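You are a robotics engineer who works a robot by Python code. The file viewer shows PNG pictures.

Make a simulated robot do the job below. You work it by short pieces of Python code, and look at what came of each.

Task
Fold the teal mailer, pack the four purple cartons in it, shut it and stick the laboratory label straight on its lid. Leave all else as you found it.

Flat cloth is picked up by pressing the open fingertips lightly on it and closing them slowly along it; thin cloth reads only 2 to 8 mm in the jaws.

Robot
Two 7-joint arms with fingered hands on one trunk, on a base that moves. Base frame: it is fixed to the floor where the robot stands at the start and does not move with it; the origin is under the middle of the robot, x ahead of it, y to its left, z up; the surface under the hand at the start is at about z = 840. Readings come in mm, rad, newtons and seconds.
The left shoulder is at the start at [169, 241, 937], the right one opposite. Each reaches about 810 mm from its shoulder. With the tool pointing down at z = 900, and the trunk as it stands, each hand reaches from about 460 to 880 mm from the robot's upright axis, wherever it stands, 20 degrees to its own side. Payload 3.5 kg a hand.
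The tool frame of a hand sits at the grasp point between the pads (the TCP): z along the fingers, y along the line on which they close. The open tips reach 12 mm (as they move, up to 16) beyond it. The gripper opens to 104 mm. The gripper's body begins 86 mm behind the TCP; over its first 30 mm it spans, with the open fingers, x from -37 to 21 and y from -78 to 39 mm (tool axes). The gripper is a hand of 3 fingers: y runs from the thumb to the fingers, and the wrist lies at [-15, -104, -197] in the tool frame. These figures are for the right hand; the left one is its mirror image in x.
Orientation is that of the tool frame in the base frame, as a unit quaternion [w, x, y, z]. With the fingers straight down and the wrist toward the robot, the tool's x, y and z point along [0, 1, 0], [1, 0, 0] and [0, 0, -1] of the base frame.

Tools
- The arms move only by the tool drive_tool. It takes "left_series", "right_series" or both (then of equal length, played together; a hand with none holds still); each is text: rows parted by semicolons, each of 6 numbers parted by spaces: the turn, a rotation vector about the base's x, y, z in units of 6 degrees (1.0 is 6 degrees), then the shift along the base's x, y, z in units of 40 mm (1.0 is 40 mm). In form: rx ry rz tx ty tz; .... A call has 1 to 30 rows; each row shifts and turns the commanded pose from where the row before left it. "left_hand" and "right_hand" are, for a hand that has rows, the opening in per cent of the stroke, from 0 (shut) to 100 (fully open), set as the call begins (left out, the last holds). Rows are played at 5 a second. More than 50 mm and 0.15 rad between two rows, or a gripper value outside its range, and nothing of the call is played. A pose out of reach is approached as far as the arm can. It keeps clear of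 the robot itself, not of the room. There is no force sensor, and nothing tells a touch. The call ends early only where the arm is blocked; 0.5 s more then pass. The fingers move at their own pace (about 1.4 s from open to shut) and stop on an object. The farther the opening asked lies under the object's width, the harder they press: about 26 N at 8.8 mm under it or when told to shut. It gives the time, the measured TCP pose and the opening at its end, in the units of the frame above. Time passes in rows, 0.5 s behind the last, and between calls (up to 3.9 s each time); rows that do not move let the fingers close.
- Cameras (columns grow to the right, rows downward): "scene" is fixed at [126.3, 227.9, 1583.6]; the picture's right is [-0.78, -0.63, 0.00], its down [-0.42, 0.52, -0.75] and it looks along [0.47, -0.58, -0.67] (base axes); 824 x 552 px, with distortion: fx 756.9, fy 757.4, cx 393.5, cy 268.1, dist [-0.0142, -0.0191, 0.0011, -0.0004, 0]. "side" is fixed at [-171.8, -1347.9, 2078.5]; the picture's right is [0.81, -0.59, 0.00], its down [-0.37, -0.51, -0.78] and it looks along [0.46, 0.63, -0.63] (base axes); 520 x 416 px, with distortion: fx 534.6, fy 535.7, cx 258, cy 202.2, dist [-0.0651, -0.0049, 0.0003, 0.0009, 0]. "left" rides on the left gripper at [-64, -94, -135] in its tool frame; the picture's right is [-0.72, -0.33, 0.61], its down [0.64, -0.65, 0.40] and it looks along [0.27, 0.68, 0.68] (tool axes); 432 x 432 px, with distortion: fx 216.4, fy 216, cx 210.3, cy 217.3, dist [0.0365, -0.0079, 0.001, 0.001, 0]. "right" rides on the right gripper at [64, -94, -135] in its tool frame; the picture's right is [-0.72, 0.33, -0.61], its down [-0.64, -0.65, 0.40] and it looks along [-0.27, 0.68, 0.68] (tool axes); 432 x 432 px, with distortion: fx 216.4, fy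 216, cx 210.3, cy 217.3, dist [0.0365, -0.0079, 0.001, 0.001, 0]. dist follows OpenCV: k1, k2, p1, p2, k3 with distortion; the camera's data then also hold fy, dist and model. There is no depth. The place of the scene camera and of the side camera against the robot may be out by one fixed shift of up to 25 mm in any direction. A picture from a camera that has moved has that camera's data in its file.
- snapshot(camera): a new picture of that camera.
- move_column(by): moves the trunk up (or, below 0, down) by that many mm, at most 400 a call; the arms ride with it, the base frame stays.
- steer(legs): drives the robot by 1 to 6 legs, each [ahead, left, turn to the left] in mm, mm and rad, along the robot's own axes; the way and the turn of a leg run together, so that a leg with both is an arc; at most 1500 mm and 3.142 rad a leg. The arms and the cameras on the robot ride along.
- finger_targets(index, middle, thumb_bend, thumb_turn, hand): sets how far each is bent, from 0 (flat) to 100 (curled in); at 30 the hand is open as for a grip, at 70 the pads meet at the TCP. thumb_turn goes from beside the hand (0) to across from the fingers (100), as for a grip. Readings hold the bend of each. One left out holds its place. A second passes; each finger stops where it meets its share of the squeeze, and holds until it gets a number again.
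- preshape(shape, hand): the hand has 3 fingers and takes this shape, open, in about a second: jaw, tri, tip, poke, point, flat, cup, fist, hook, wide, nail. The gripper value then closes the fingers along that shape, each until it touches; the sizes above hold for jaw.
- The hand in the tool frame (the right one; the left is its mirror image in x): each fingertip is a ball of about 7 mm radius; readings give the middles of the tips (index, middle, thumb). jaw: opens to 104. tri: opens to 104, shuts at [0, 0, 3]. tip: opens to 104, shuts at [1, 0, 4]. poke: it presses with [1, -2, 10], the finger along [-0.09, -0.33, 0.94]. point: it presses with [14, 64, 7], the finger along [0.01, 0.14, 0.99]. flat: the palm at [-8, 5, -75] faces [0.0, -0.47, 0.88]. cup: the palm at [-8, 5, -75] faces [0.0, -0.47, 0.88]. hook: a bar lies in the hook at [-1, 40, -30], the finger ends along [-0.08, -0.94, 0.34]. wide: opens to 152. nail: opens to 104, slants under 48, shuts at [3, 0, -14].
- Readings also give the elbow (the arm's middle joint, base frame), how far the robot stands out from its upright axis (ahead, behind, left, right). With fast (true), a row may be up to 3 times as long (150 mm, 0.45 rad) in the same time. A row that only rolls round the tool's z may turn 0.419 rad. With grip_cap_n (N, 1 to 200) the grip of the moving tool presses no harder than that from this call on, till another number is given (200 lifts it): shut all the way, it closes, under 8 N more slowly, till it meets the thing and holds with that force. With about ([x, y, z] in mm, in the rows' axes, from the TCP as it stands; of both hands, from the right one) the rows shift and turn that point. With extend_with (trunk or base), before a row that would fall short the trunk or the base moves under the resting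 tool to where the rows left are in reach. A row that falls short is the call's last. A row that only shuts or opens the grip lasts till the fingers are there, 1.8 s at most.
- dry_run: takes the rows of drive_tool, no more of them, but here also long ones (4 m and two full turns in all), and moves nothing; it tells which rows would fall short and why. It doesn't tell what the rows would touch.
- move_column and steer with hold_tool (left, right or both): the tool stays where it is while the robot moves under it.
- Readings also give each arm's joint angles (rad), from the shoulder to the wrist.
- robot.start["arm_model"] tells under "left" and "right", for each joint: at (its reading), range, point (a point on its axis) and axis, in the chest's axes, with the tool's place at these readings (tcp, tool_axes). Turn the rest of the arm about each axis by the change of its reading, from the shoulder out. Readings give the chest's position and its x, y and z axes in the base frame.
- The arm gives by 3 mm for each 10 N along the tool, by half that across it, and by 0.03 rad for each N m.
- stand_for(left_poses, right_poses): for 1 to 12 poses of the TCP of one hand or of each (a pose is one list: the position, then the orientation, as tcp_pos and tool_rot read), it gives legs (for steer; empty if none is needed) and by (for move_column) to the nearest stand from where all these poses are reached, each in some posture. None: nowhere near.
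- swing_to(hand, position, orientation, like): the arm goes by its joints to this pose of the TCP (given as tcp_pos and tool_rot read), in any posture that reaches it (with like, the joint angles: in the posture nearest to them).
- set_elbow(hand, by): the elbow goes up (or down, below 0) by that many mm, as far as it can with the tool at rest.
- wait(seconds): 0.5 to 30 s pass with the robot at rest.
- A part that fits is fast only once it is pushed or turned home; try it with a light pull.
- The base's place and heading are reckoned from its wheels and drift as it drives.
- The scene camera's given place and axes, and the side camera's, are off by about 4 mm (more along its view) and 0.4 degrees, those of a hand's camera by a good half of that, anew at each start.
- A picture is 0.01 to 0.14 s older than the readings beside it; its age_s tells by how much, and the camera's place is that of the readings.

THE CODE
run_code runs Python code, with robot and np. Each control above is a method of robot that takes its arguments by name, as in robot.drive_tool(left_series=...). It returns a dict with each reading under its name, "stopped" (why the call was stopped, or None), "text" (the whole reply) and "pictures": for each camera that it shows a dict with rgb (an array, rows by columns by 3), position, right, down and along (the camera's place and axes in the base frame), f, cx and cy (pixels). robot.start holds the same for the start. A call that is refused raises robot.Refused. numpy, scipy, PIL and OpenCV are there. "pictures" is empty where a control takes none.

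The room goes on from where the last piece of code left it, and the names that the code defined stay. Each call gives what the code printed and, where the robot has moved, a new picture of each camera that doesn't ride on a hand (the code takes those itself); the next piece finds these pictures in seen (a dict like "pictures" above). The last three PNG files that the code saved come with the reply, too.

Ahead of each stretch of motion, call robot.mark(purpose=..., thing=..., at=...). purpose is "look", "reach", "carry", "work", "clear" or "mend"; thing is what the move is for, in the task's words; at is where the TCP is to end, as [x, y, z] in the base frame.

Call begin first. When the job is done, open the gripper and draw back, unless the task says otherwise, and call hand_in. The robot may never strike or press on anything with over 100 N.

Request:
begin()

```text
The code runs in /workdir/runs/start0.
t: 0.0
left_tcp_pos: [472.6, 3.9, 1137.0]
left_tool_rot: [0.0, 0.707, 0.707, 0.0]
left_opening: 103.5
left_shape: jaw
left_bend: [30.0, 30.0, 30.0, 97.0]
left_fingertips: [[-5.5, 58.2, 3.2], [11.4, 58.2, 4.6], [0.5, -58.9, 1.8]]
left_joint angles: [2.866, 0.113, -1.194, 1.304, 1.688, -2.011, 1.258]
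left_elbow: [358.0, 246.7, 1173.2]
right_tcp_pos: [434.6, -346.7, 1065.7]
right_tool_rot: [-0.001, 0.707, 0.708, 0.0]
right_opening: 103.5
right_shape: jaw
right_bend: [30.0, 30.0, 30.0, 97.0]
right_fingertips: [[6.5, 58.5, 2.7], [-11.3, 58.3, 3.3], [0.0, -58.7, 2.2]]
right_joint angles: [2.882, 1.211, -1.29, 1.902, 1.831, -2.011, 0.759]
right_elbow: [249.1, -512.0, 1043.5]
trunk travel left (down, up): [-40.0, 714.0]
robot x, y, heading: [2.6, -1.5, -0.002]
stands out: [549.0, 240.0, 320.0, 582.0]
chest position: [150.5, 0.4, 945.8]
chest axes: [[0.908, 0.0, -0.419], [0.0, 1.0, 0.0], [0.419, 0.0, 0.908]]
at 0 s; pictures: scene, side
```

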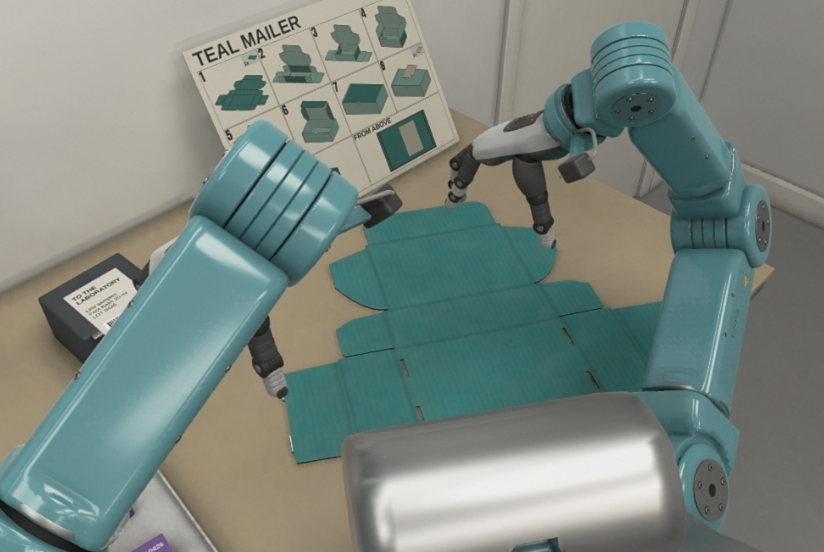

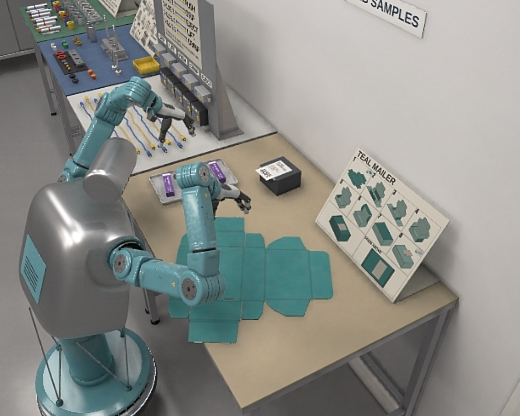

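```python
import cv2, json
from PIL import Image
print(robot.start.keys())
print(robot.start["arm_model"])
P={}
for c in ["scene","side","left","right"]:
    r=robot.snapshot(camera=c)
    P[c]=r["pictures"][c]
    print(c,{k:v for k,v in P[c].items() if k!="rgb"})
def save(name,img,s=1):
    im=Image.fromarray(np.asarray(img).astype(np.uint8))
    if s!=1: im=im.resize((int(im.width*s),int(im.height*s)),Image.LANCZOS)
    im.save(name)
save("a.png",P["scene"]["rgb"][0:230,160:480],4)
save("b.png",P["left"]["rgb"],2)
save("c.png",P["right"]["rgb"],2)
```

```text
dict_keys(['stopped', 'text', 't', 'left_tcp_pos', 'left_tool_rot', 'left_opening', 'left_shape', 'left_bend', 'left_fingertips', 'left_joint angles', 'left_elbow', 'right_tcp_pos', 'right_tool_rot', 'right_opening', 'right_shape', 'right_bend', 'right_fingertips', 'right_joint angles', 'right_elbow', 'trunk travel left (down, up)', 'robot x, y, heading', 'stands out', 'chest position', 'chest axes', 'pictures', 'arm_model'])
{'left': {'at': [2.86496, 0.11345, -1.19398, 1.30428, 1.68704, -2.0101, 1.25821], 'range': [[-1.15192, 2.96706], [-0.40143, 2.56563], [-2.56563, 2.56563], [0.03491, 2.51327], [-2.86234, 2.86234], [-2.00713, 2.00713], [-3.00197, 3.00197]], 'point': [[20.0, 173.5, 0.0], [20.0, 240.5, 0.0], [44.6, 250.8, 86.5], [92.5, 248.1, 294.1], [80.9, 181.5, 358.8], [35.0, 18.4, 443.3], [83.5, 18.4, 417.3]], 'axis': [[0.0, -1.0, 0.0], [-0.962, 0.0, 0.2731], [-0.2713, -0.1131, -0.9558], [0.9059, -0.3656, -0.2139], [0.2423, 0.8615, -0.4463], [-0.4501, -0.3077, -0.8383], [-0.8809, -0.0007, 0.4733]], 'slides': [False, False, False, False, False, False, False], 'tcp': [212.5, 3.4, 307.9], 'tool_axes': [[-0.0007, 1.0, 0.0002], [0.9081, 0.0006, 0.4187], [0.4187, 0.0005, -0.9081]]}, 'right': {'at': [2.88241, 1.21196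, -1.29015, 1.90258, 1.83033, -2.00992, 0.75974], 'range': [[-1.15192, 2.96706], [-0.40143, 2.56563], [-2.56563, 2.56563], [0.03491, 2.51327], [-2.86234, 2.86234], [-2.00713, 2.00713], [-3.00197, 3.00197]], 'point': [[20.0, -173.5, 0.0], [20.0, -240.5, 0.0], [28.1, -325.2, 30.7], [46.1, -513.2, 129.4], [42.4, -479.9, 216.8], [30.3, -361.8, 364.2], [78.7, -361.8, 338.2]], 'axis': [[0.0, -1.0, 0.0], [0.9666, 0.0, -0.2563], [0.09, -0.9363, 0.3394], [-0.9953, -0.0972, -0.0044], [-0.0644, 0.624, 0.7788], [0.3259, -0.7244, 0.6074], [0.881, -0.0002, -0.473]], 'slides': [False, False, False, False, False, False, False], 'tcp': [207.7, -346.8, 228.9], 'tool_axes': [[-0.0002, 1.0, -0.0008], [0.908, 0.0005, 0.419], [0.419, -0.0006, -0.908]]}}
scene {'position': array([ 126.3,  227.9, 1583.6]), 'right': array([-0.7804, -0.6252,  0.    ]), 'down': array([-0.4166,  0.52  , -0.7457]), 'along': array([ 0.4662, -0.582 , -0.6663]), 'f': 756.9, 'cx': 393.5, 'cy': 268.1, 'fy': 757.4, 'dist': array([-0.0142, -0.0191,  0.0011, -0.0004,  0.    ]), 'model': 'radial', 'age_s': 0.091}
side {'position': array([ -171.8, -1347.9,  2078.5]), 'right': array([ 0.8083, -0.5888,  0.    ]), 'down': array([-0.3703, -0.5084, -0.7774]), 'along': array([ 0.4577,  0.6284, -0.629 ]), 'f': 534.6, 'cx': 258.0, 'cy': 202.2, 'fy': 535.7, 'dist': array([-0.0651, -0.0049,  0.0003,  0.0009,  0.    ]), 'model': 'radial', 'age_s': 0.074}
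left {'position': array([ 378.6,  -60.6, 1271.1]), 'right': array([-0.3257, -0.7194, -0.6135]), 'down': array([-0.6533,  0.6402, -0.4039]), 'along': array([ 0.6834,  0.2693, -0.6786]), 'f': 216.4, 'cx': 210.3, 'cy': 217.3, 'fy': 216.0, 'dist': array([ 0.0365, -0.0079,  0.001 ,  0.001 ,  0.    ]), 'model': 'radial', 'age_s': 0.021}
right {'position': array([ 340.1, -282.6, 1202.3]), 'right': array([ 0.3273, -0.7185,  0.6138]), 'down': array([-0.6521, -0.6417, -0.4036]), 'along': array([ 0.6838, -0.2682, -0.6785]), 'f': 216.4, 'cx': 210.3, 'cy': 217.3, 'fy': 216.0, 'dist': array([ 0.0365, -0.0079,  0.001 ,  0.001 ,  0.    ]), 'model': 'radial', 'age_s': 0.048}
at 0 s; pictures: a.png, b.png, c.png
```

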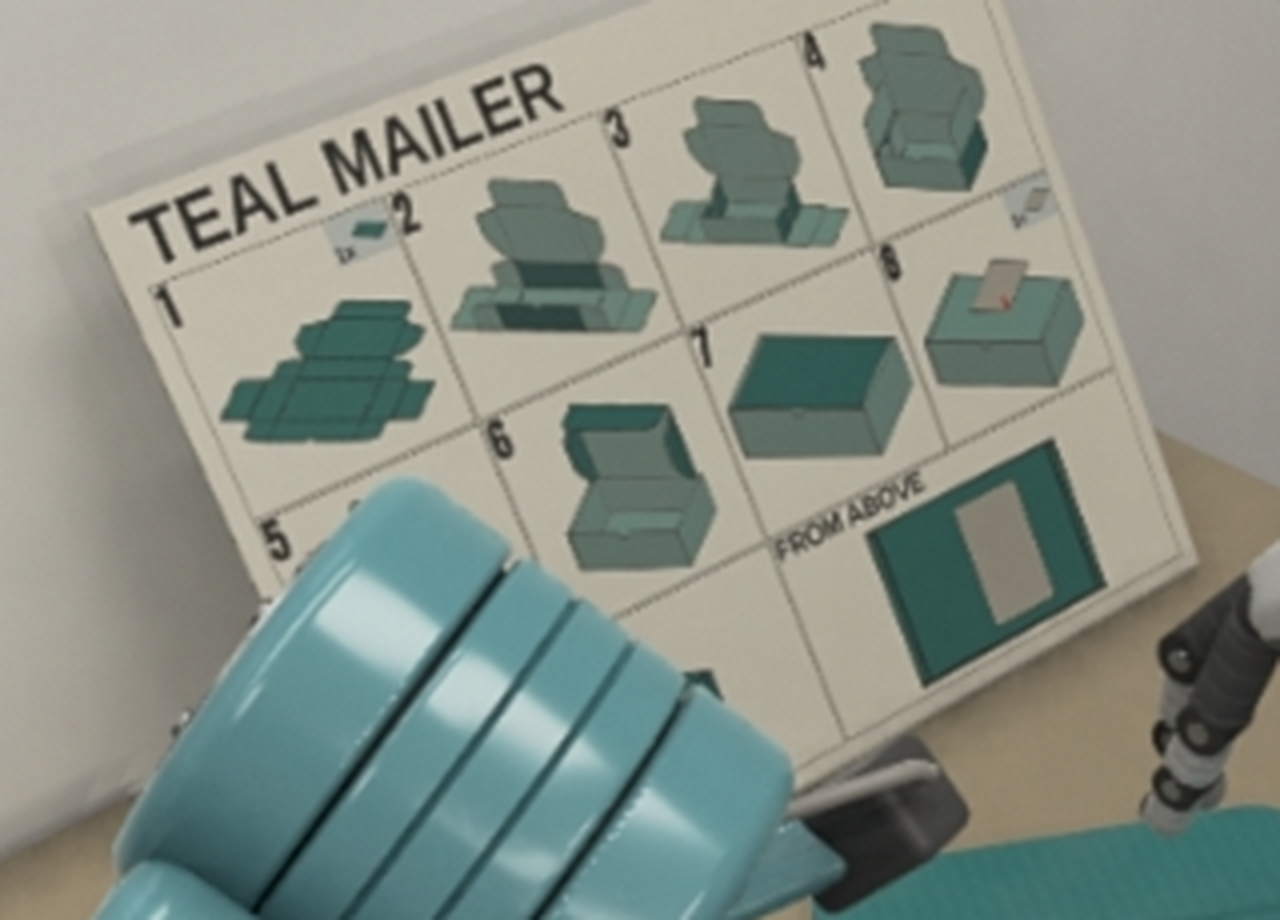

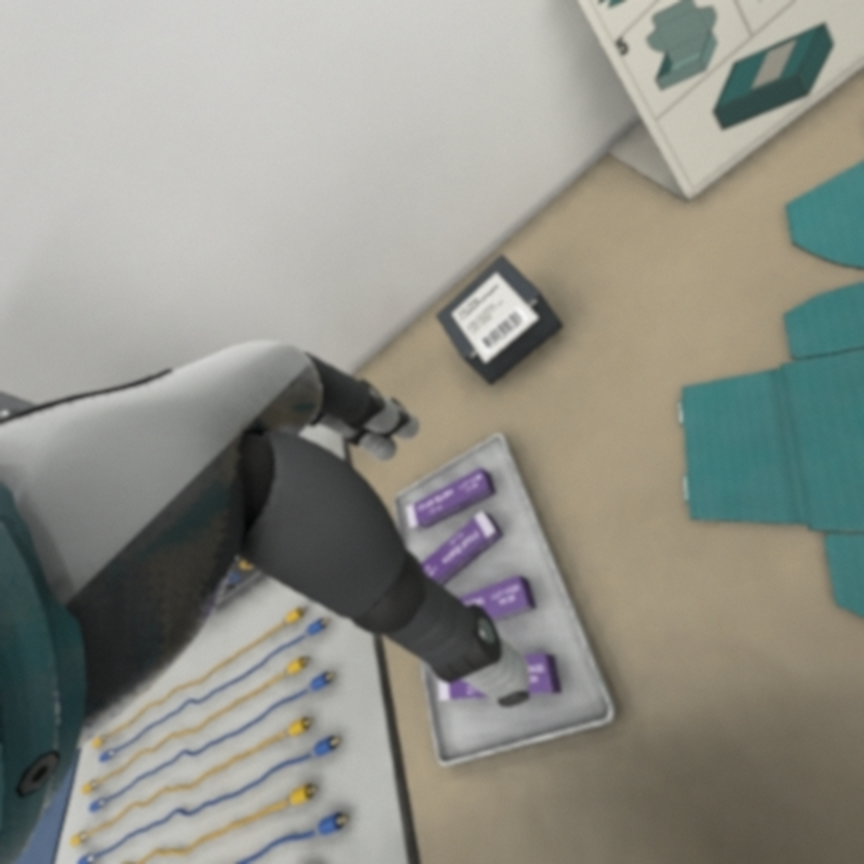

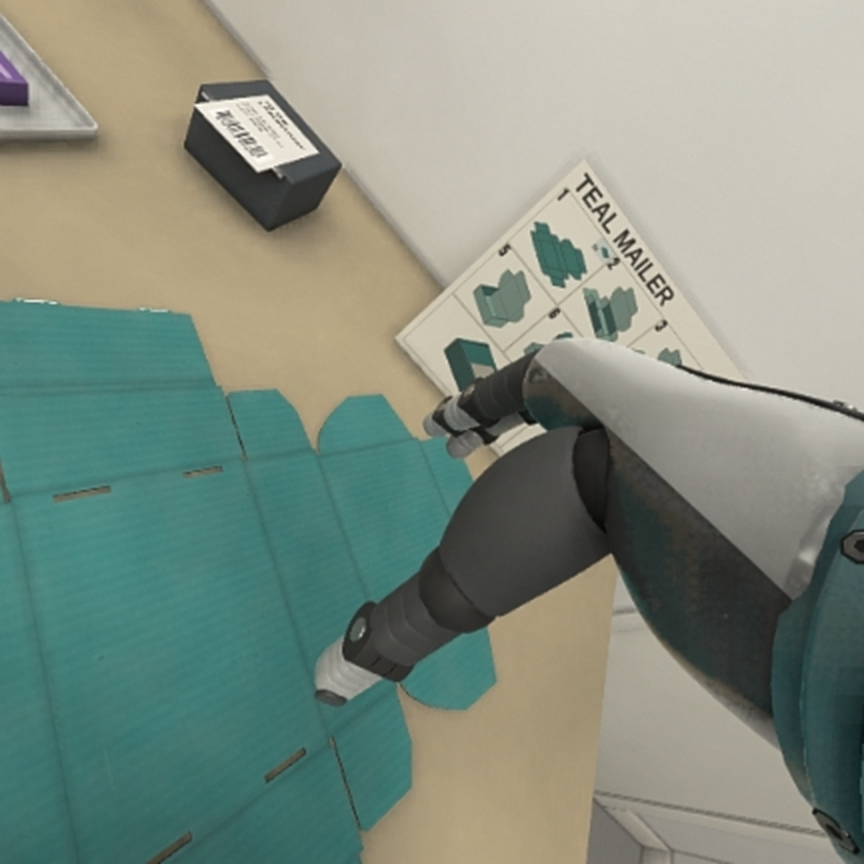

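```python
from scipy.spatial.transform import Rotation as Rot
def Kd(p):
    return np.array([[p["f"],0,p["cx"]],[0,p["fy"],p["cy"]],[0,0,1.]]),np.array(p["dist"],float)
def Rc(p):
    return np.array([p["right"],p["down"],p["along"]],float)
def proj(p,X):
    X=np.asarray(X,float); sh=X.shape[:-1]; X=X.reshape(-1,3)
    c=(X-p["position"])@Rc(p).T
    x=c[:,0]/c[:,2]; y=c[:,1]/c[:,2]
    k1,k2,p1,p2,k3=p["dist"]
    r2=x*x+y*y; f=1+k1*r2+k2*r2**2+k3*r2**3
    xd=x*f+2*p1*x*y+p2*(r2+2*x*x); yd=y*f+p1*(r2+2*y*y)+2*p2*x*y
    u=p["f"]*xd+p["cx"]; v=p["fy"]*yd+p["cy"]
    bad=(c[:,2]<=1)|(r2>3.0 if p["f"]<300 else r2>1.0)
    u[bad]=-1e4; v[bad]=-1e4
    return np.stack([u,v],-1).reshape(sh+(2,))
def ray(p,uv):
    K,d=Kd(p)
    n=cv2.undistortPointsIter(np.array([[uv]],float),K,d,None,None,(3,50,1e-9))[0,0]
    v=Rc(p).T@np.array([n[0],n[1],1.]); return v/np.linalg.norm(v)
def onz(p,uv,z=840):
    v=ray(p,uv); return p["position"]+v*(z-p["position"][2])/v[2]
def tri(*obs):
    A=np.zeros((3,3));b=np.zeros(3)
    for p,uv in obs:
        v=ray(p,uv);M=np.eye(3)-np.outer(v,v);A+=M;b+=M@p["position"]
    X=np.linalg.solve(A,b)
    return X,[float(np.linalg.norm(np.cross(X-p["position"],ray(p,uv)))) for p,uv in obs]
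def top(p,x0,x1,y0,y1,z=840,s=1.0,grid=50):
    # image: up=+x, left=+y
    xs=x1-np.arange(int((x1-x0)*s))/s; ys=y1-np.arange(int((y1-y0)*s))/s
    X=np.stack([np.repeat(xs[:,None],len(ys),1),np.repeat(ys[None],len(xs),0),np.full((len(xs),len(ys)),z)],-1)
    uv=proj(p,X).astype(np.float32)
    im=cv2.remap(p["rgb"],uv[...,0],uv[...,1],cv2.INTER_CUBIC)
    im=np.ascontiguousarray(im)
    if grid:
        for x in range(int(np.ceil(x0/grid)*grid),int(x1),grid):
            r=int((x1-x)*s); cv2.putText(im,str(x),(0,r),0,0.4,(255,255,0),1)
            for y in range(int(np.ceil(y0/grid)*grid),int(y1),grid):
                c=int((y1-y)*s); cv2.drawMarker(im,(c,r),(255,255,0),0,5,1)
        for y in range(int(np.ceil(y0/grid)*grid),int(y1),grid):
            c=int((y1-y)*s); cv2.putText(im,str(y),(c-12,12),0,0.4,(255,255,0),1)
    return im
P0=dict(P)
save("a.png",top(P["scene"],200,950,-750,400,s=1.1))
save("b.png",top(P["side"],200,950,-750,400,s=1.1))
save("c.png",top(P["right"],200,950,-750,400,s=1.1))
```

```text
at 0 s; pictures: a.png, b.png, c.png
```

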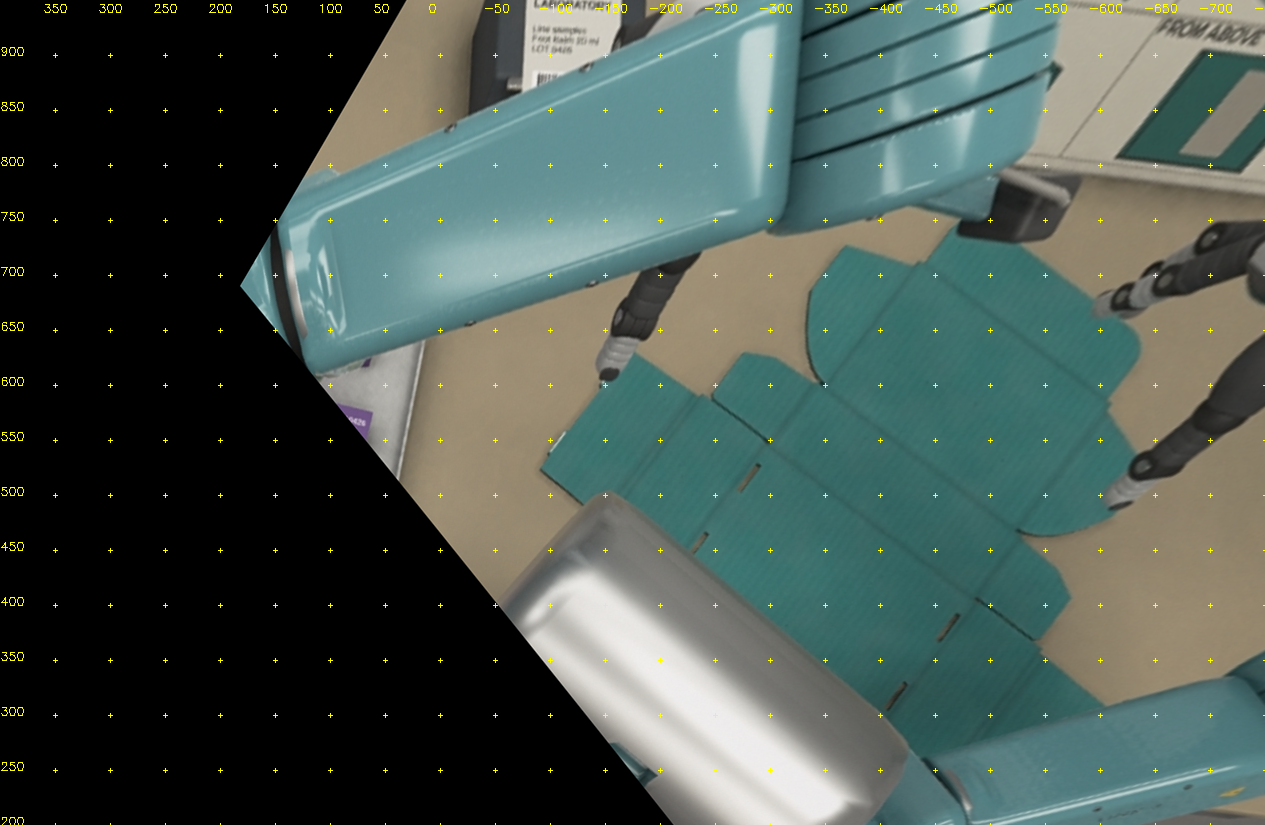

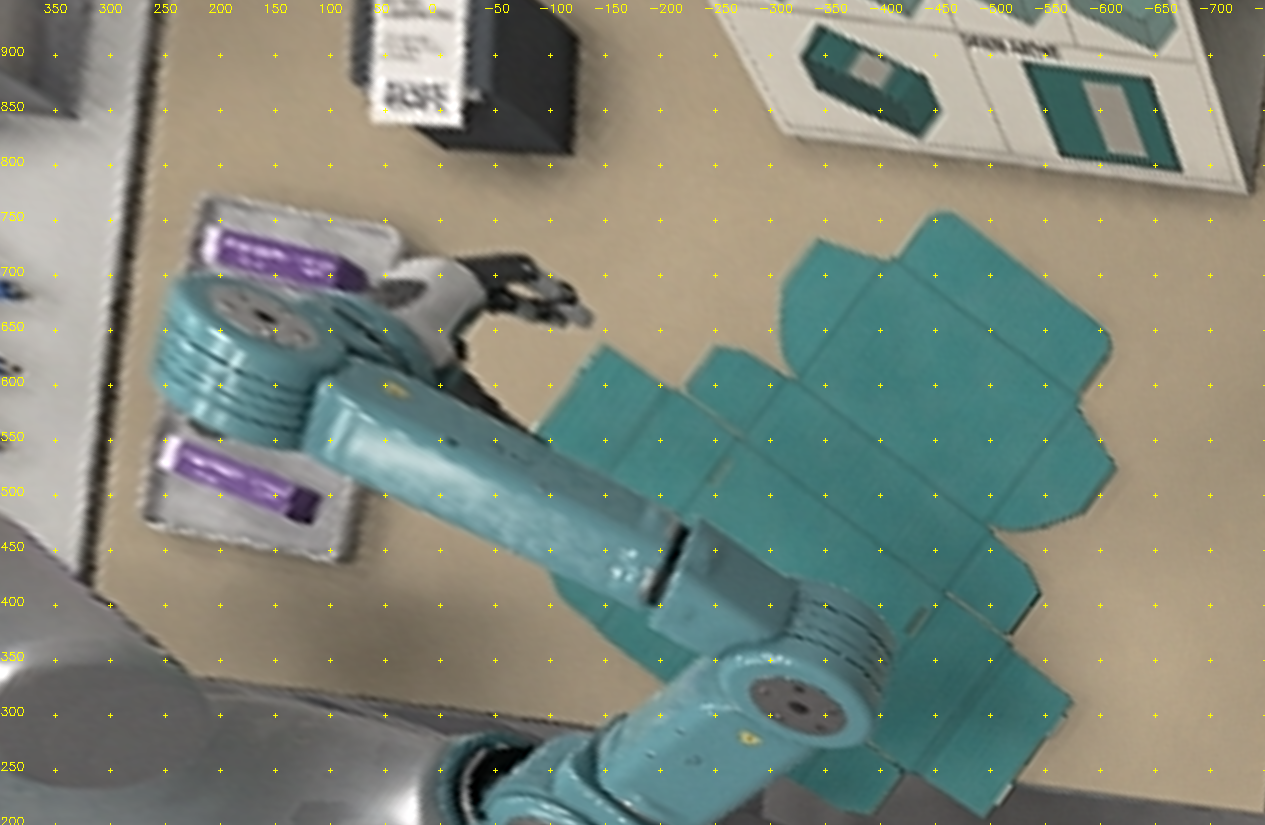

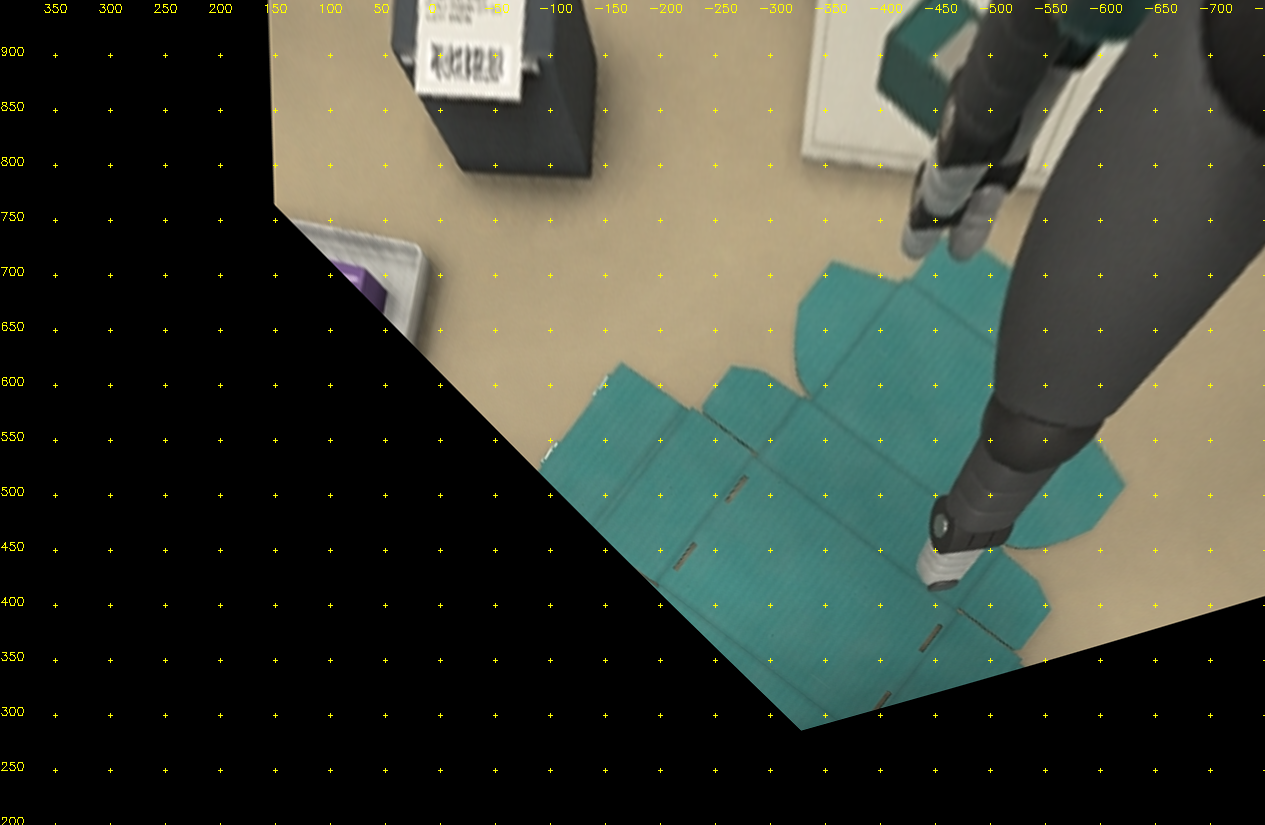

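```python
def avg(c,n=6):
    ps=[robot.snapshot(camera=c)["pictures"][c] for i in range(n)]
    p=dict(ps[-1]); p["rgb"]=np.mean([q["rgb"].astype(float) for q in ps],0).round().astype(np.uint8); return p
for c in P: P[c]=avg(c,6)
P0=dict(P)
save("a.png",top(P["left"],200,950,-750,400,s=1.1))
# card rectification from scene
src=np.float32([[182,53],[403,-15],[459,141],[250,262]])
save("b.png",P["side"]["rgb"][135:315,305:465],6)
save("c.png",P["scene"]["rgb"][0:150,260:440],7)
```

```text
at 0 s; pictures: a.png, b.png, c.png
```

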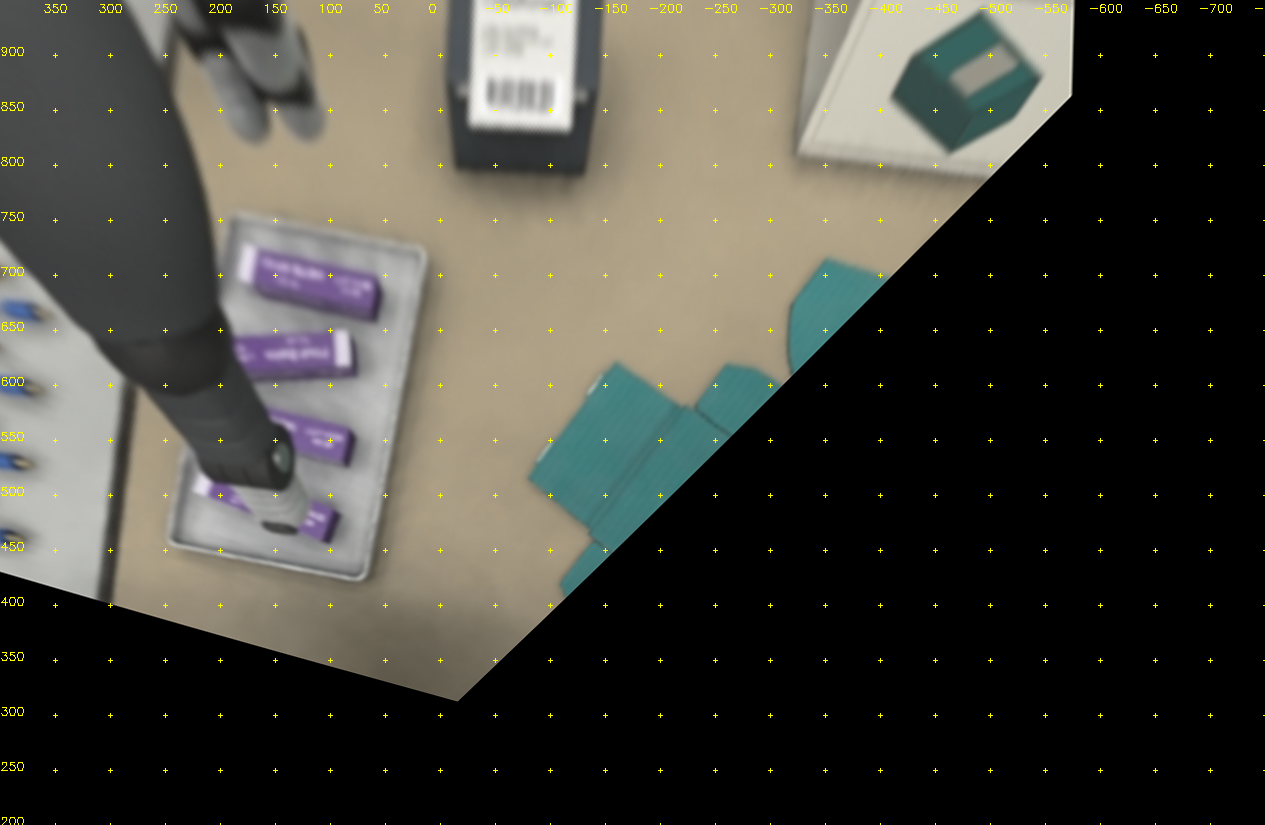

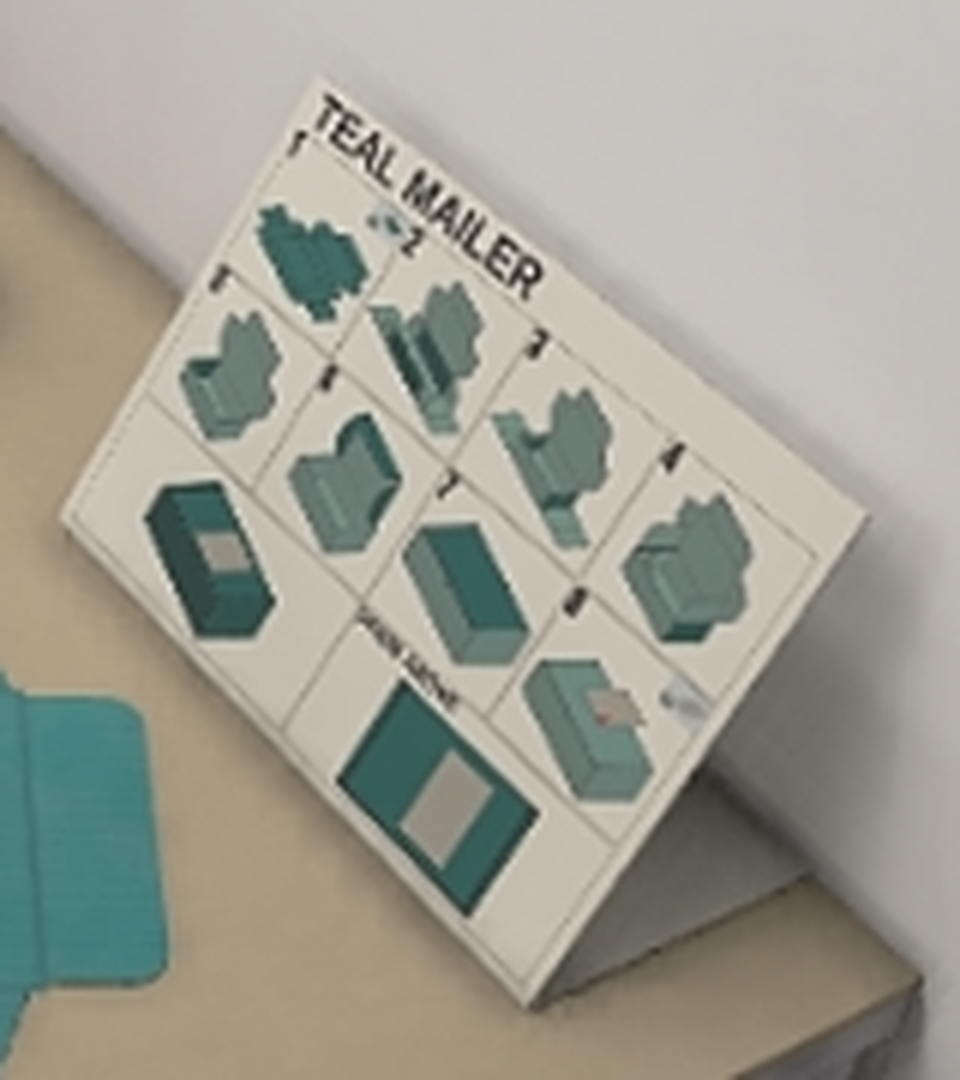

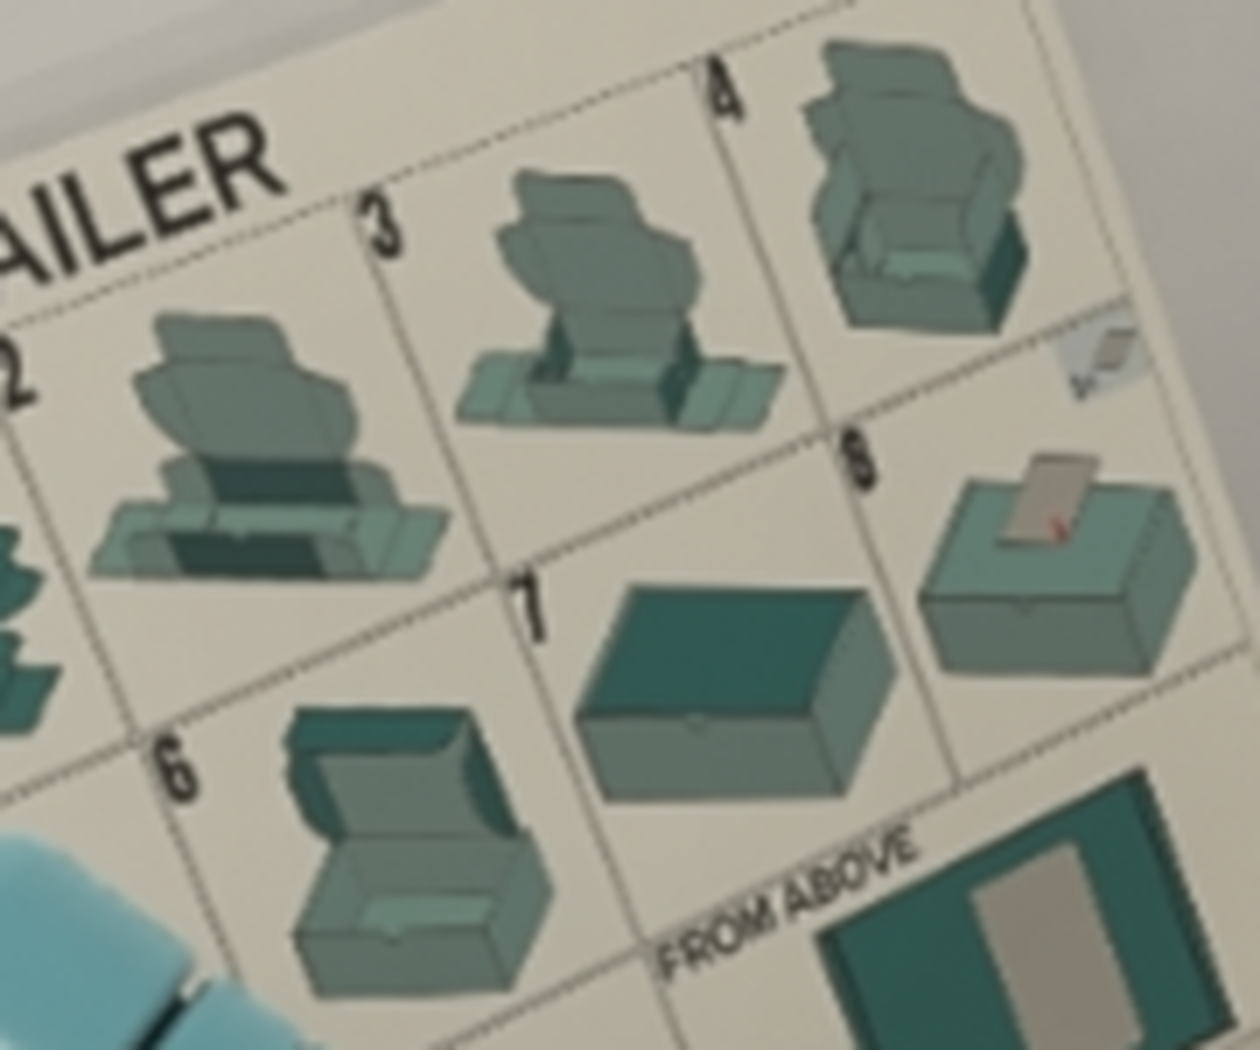

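```python
def topf(p,o,ang,u0,u1,v0,v1,z=843,s=2.0,grid=20):
    # local frame: u along heading ang (up in image), v to the left
    eu=np.array([np.cos(ang),np.sin(ang),0]);ev=np.array([-np.sin(ang),np.cos(ang),0])
    us=u1-np.arange(int((u1-u0)*s))/s; vs=v1-np.arange(int((v1-v0)*s))/s
    X=np.array([o[0],o[1],z])+us[:,None,None]*eu+vs[None,:,None]*ev
    uv=proj(p,X).astype(np.float32)
    im=np.ascontiguousarray(cv2.remap(p["rgb"],uv[...,0],uv[...,1],cv2.INTER_CUBIC))
    if grid:
        for x in range(int(np.ceil(u0/grid)*grid),int(u1),grid):
            r=int((u1-x)*s); cv2.putText(im,str(x),(0,r+4),0,0.4,(255,255,0),1)
            for y in range(int(np.ceil(v0/grid)*grid),int(v1),grid):
                c=int((v1-y)*s); cv2.circle(im,(c,r),1,(255,255,0),-1)
        for y in range(int(np.ceil(v0/grid)*grid),int(v1),grid):
            c=int((v1-y)*s); cv2.putText(im,str(y),(c-12,12),0,0.35,(255,255,0),1)
    return im
def boost(im,g=2.0):
    f=im.astype(float); b=cv2.GaussianBlur(f,(0,0),8)
    return np.clip(b+(f-b)*g,0,255).astype(np.uint8)
ang=np.radians(-36.7)
save("a.png",boost(topf(P["scene"],(421,-348),ang,-180,380,-310,310,s=2.2)))
save("b.png",boost(topf(P["right"],(412,-337),ang,-180,380,-310,310,s=2.2)))
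save("c.png",boost(topf(P["side"],(425,-323),ang,-180,380,-310,310,s=2.2)))
```

```text
at 0 s; pictures: a.png, b.png, c.png
```

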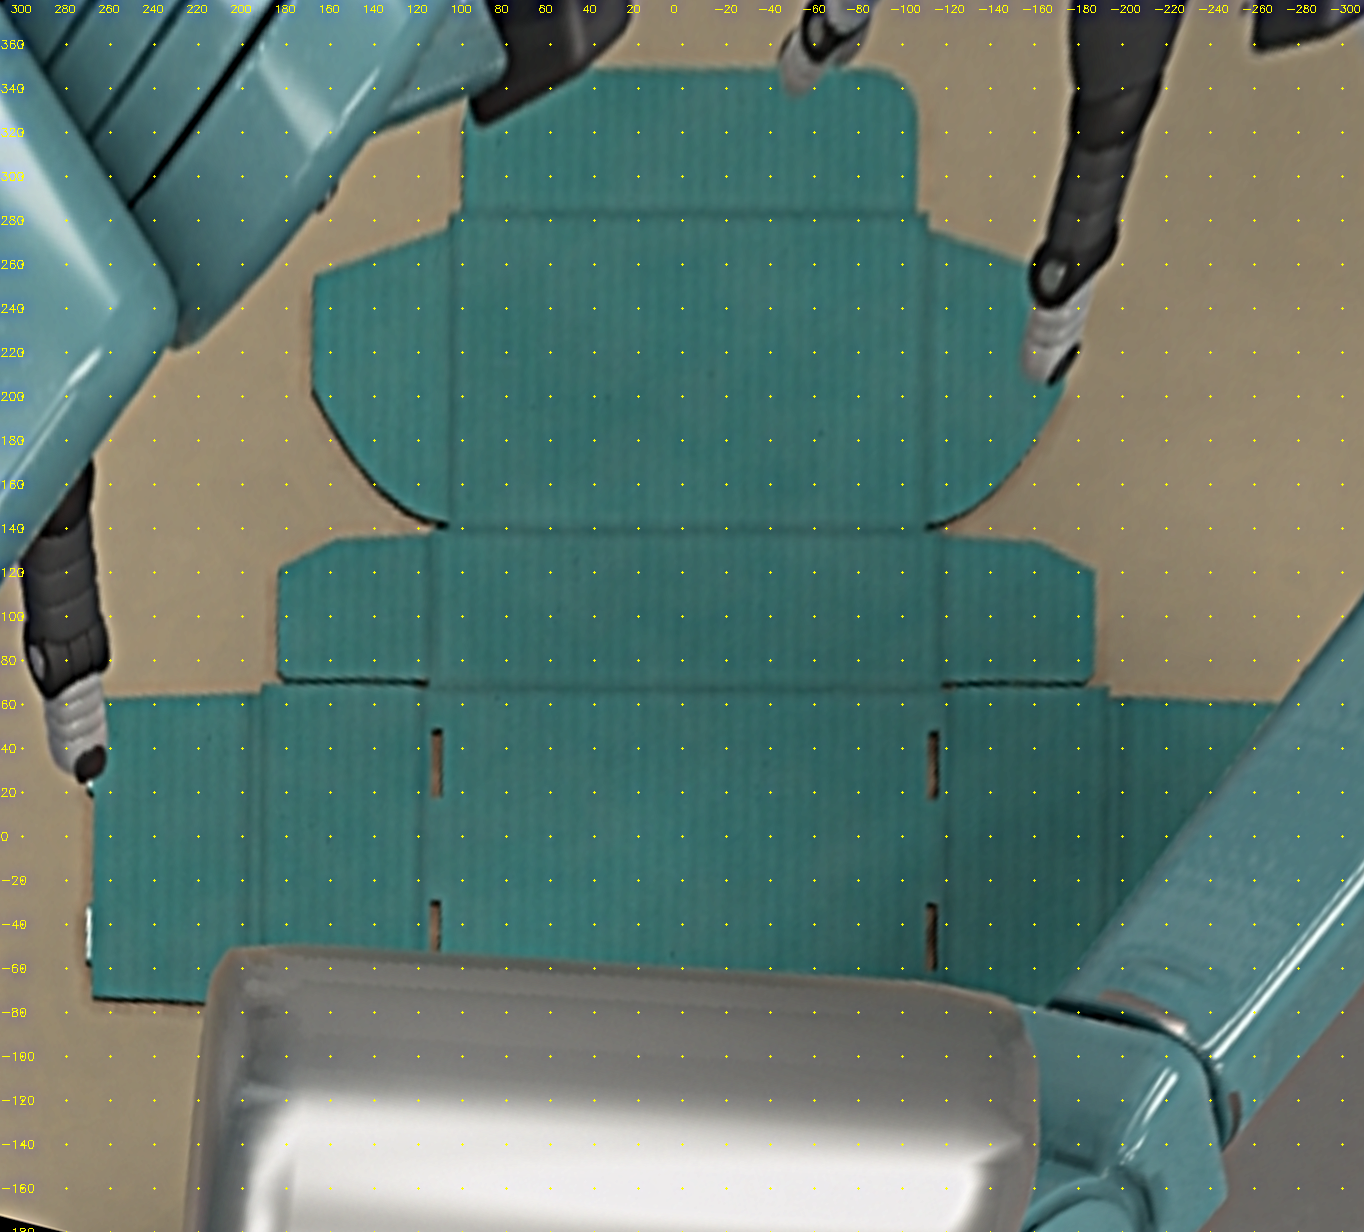

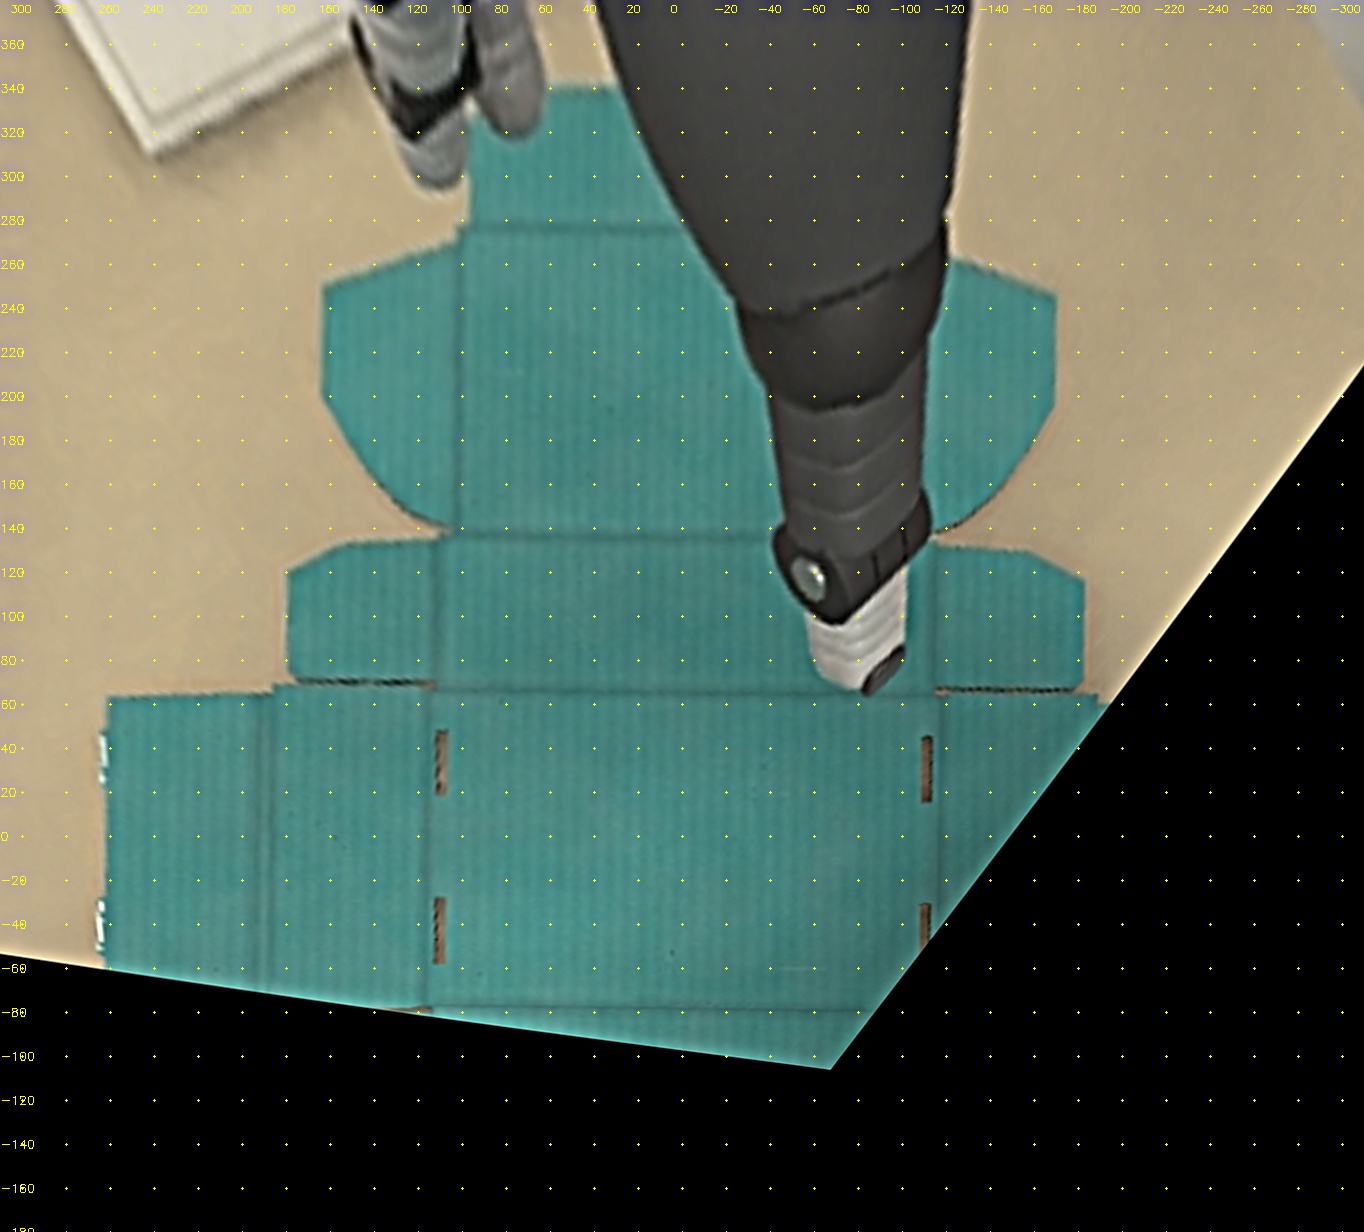

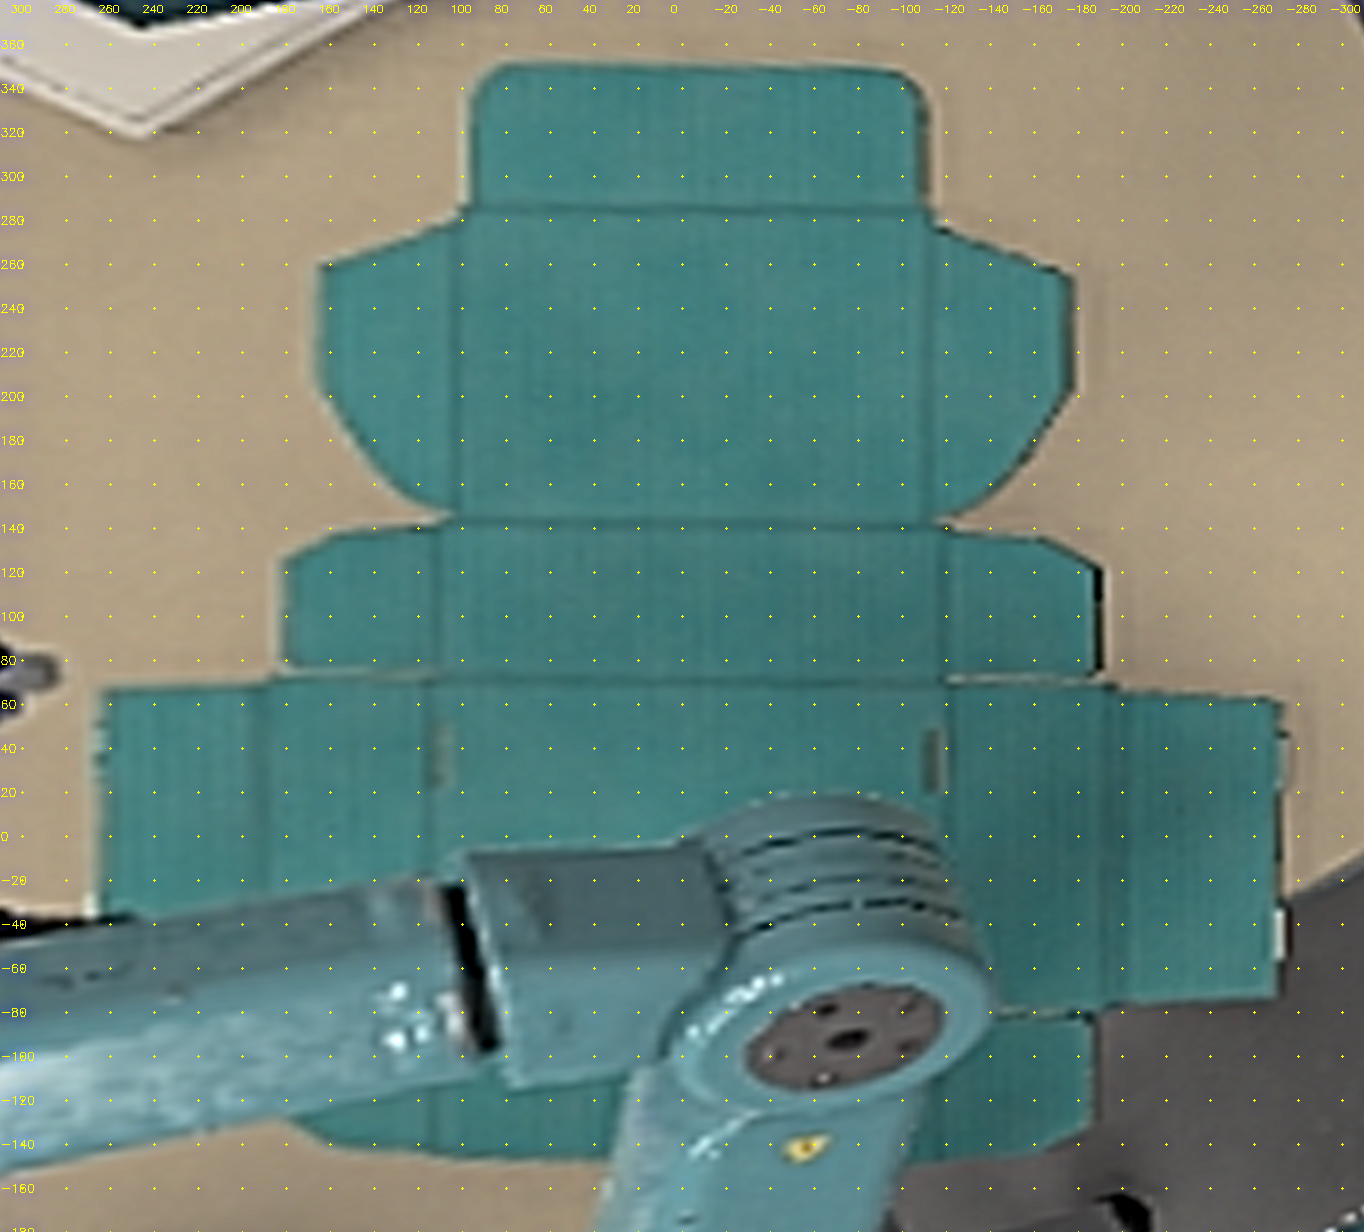

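```python
def q2R(q): return Rot.from_quat([q[1],q[2],q[3],q[0]]).as_matrix()
def R2q(R):
    q=Rot.from_matrix(R).as_quat(); return [q[3],q[0],q[1],q[2]]
def tips(r,h):
    R=q2R(r[h+"_tool_rot"]); return np.array(r[h+"_tcp_pos"])+np.array(r[h+"_fingertips"])@R.T
def crop(p,u0,u1,v0,v1,s=6,pts=None,grid=10,bo=1.0):
    im=p["rgb"][v0:v1,u0:u1]
    im=np.ascontiguousarray(cv2.resize(im,None,fx=s,fy=s,interpolation=cv2.INTER_CUBIC))
    if bo!=1.0:
        f=im.astype(float); b=cv2.GaussianBlur(f,(0,0),4*s); im=np.ascontiguousarray(np.clip(b+(f-b)*bo,0,255).astype(np.uint8))
    if grid:
        for u in range(int(np.ceil(u0/grid)*grid),u1,grid):
            c=int((u-u0+.5)*s); cv2.putText(im,str(u),(c-10,10),0,0.35,(255,255,0),1)
            for v in range(int(np.ceil(v0/grid)*grid),v1,grid):
                cv2.circle(im,(c,int((v-v0+.5)*s)),1,(255,255,0),-1)
        for v in range(int(np.ceil(v0/grid)*grid),v1,grid):
            cv2.putText(im,str(v),(0,int((v-v0+.5)*s)+4),0,0.35,(255,255,0),1)
    if pts is not None:
        for q in proj(p,np.array(pts)):
            cv2.drawMarker(im,(int((q[0]-u0+.5)*s),int((q[1]-v0+.5)*s)),(255,0,0),0,10,1)
    return im
r0=robot.start
T=np.vstack([tips(r0,"left"),tips(r0,"right")])
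print(T); print(proj(P["scene"],T)); print(proj(P["side"],T))
save("a.png",crop(P["scene"],430,580,150,270,8,T))
save("b.png",crop(P["scene"],230,340,340,470,8,T))
save("c.png",crop(P["side"],140,270,100,230,8,T))
```

```text
[[ 530.8          -1.6        1133.8       ]
 [ 530.8          15.3        1132.4       ]
 [ 413.7           4.4        1135.2       ]
 [ 493.08688341 -340.11345561 1062.9265722 ]
 [ 492.91117635 -357.91285548 1062.30167913]
 [ 375.89700554 -346.77991937 1063.58291383]]
[[184.08237858 326.04451808]
 [168.04887444 339.02073539]
 [279.80863801 400.54876036]
 [454.91778203 214.65807262]
 [464.06668829 207.65040233]
 [549.52025086 253.8618383 ]]
[[189.96132702 138.43092462]
 [187.42110116 136.59294338]
 [157.45606433 148.85327553]
 [239.02748559 212.71288999]
 [242.42504818 216.07066481]
 [206.37539783 229.42284158]]
at 0 s; pictures: a.png, b.png, c.png
```

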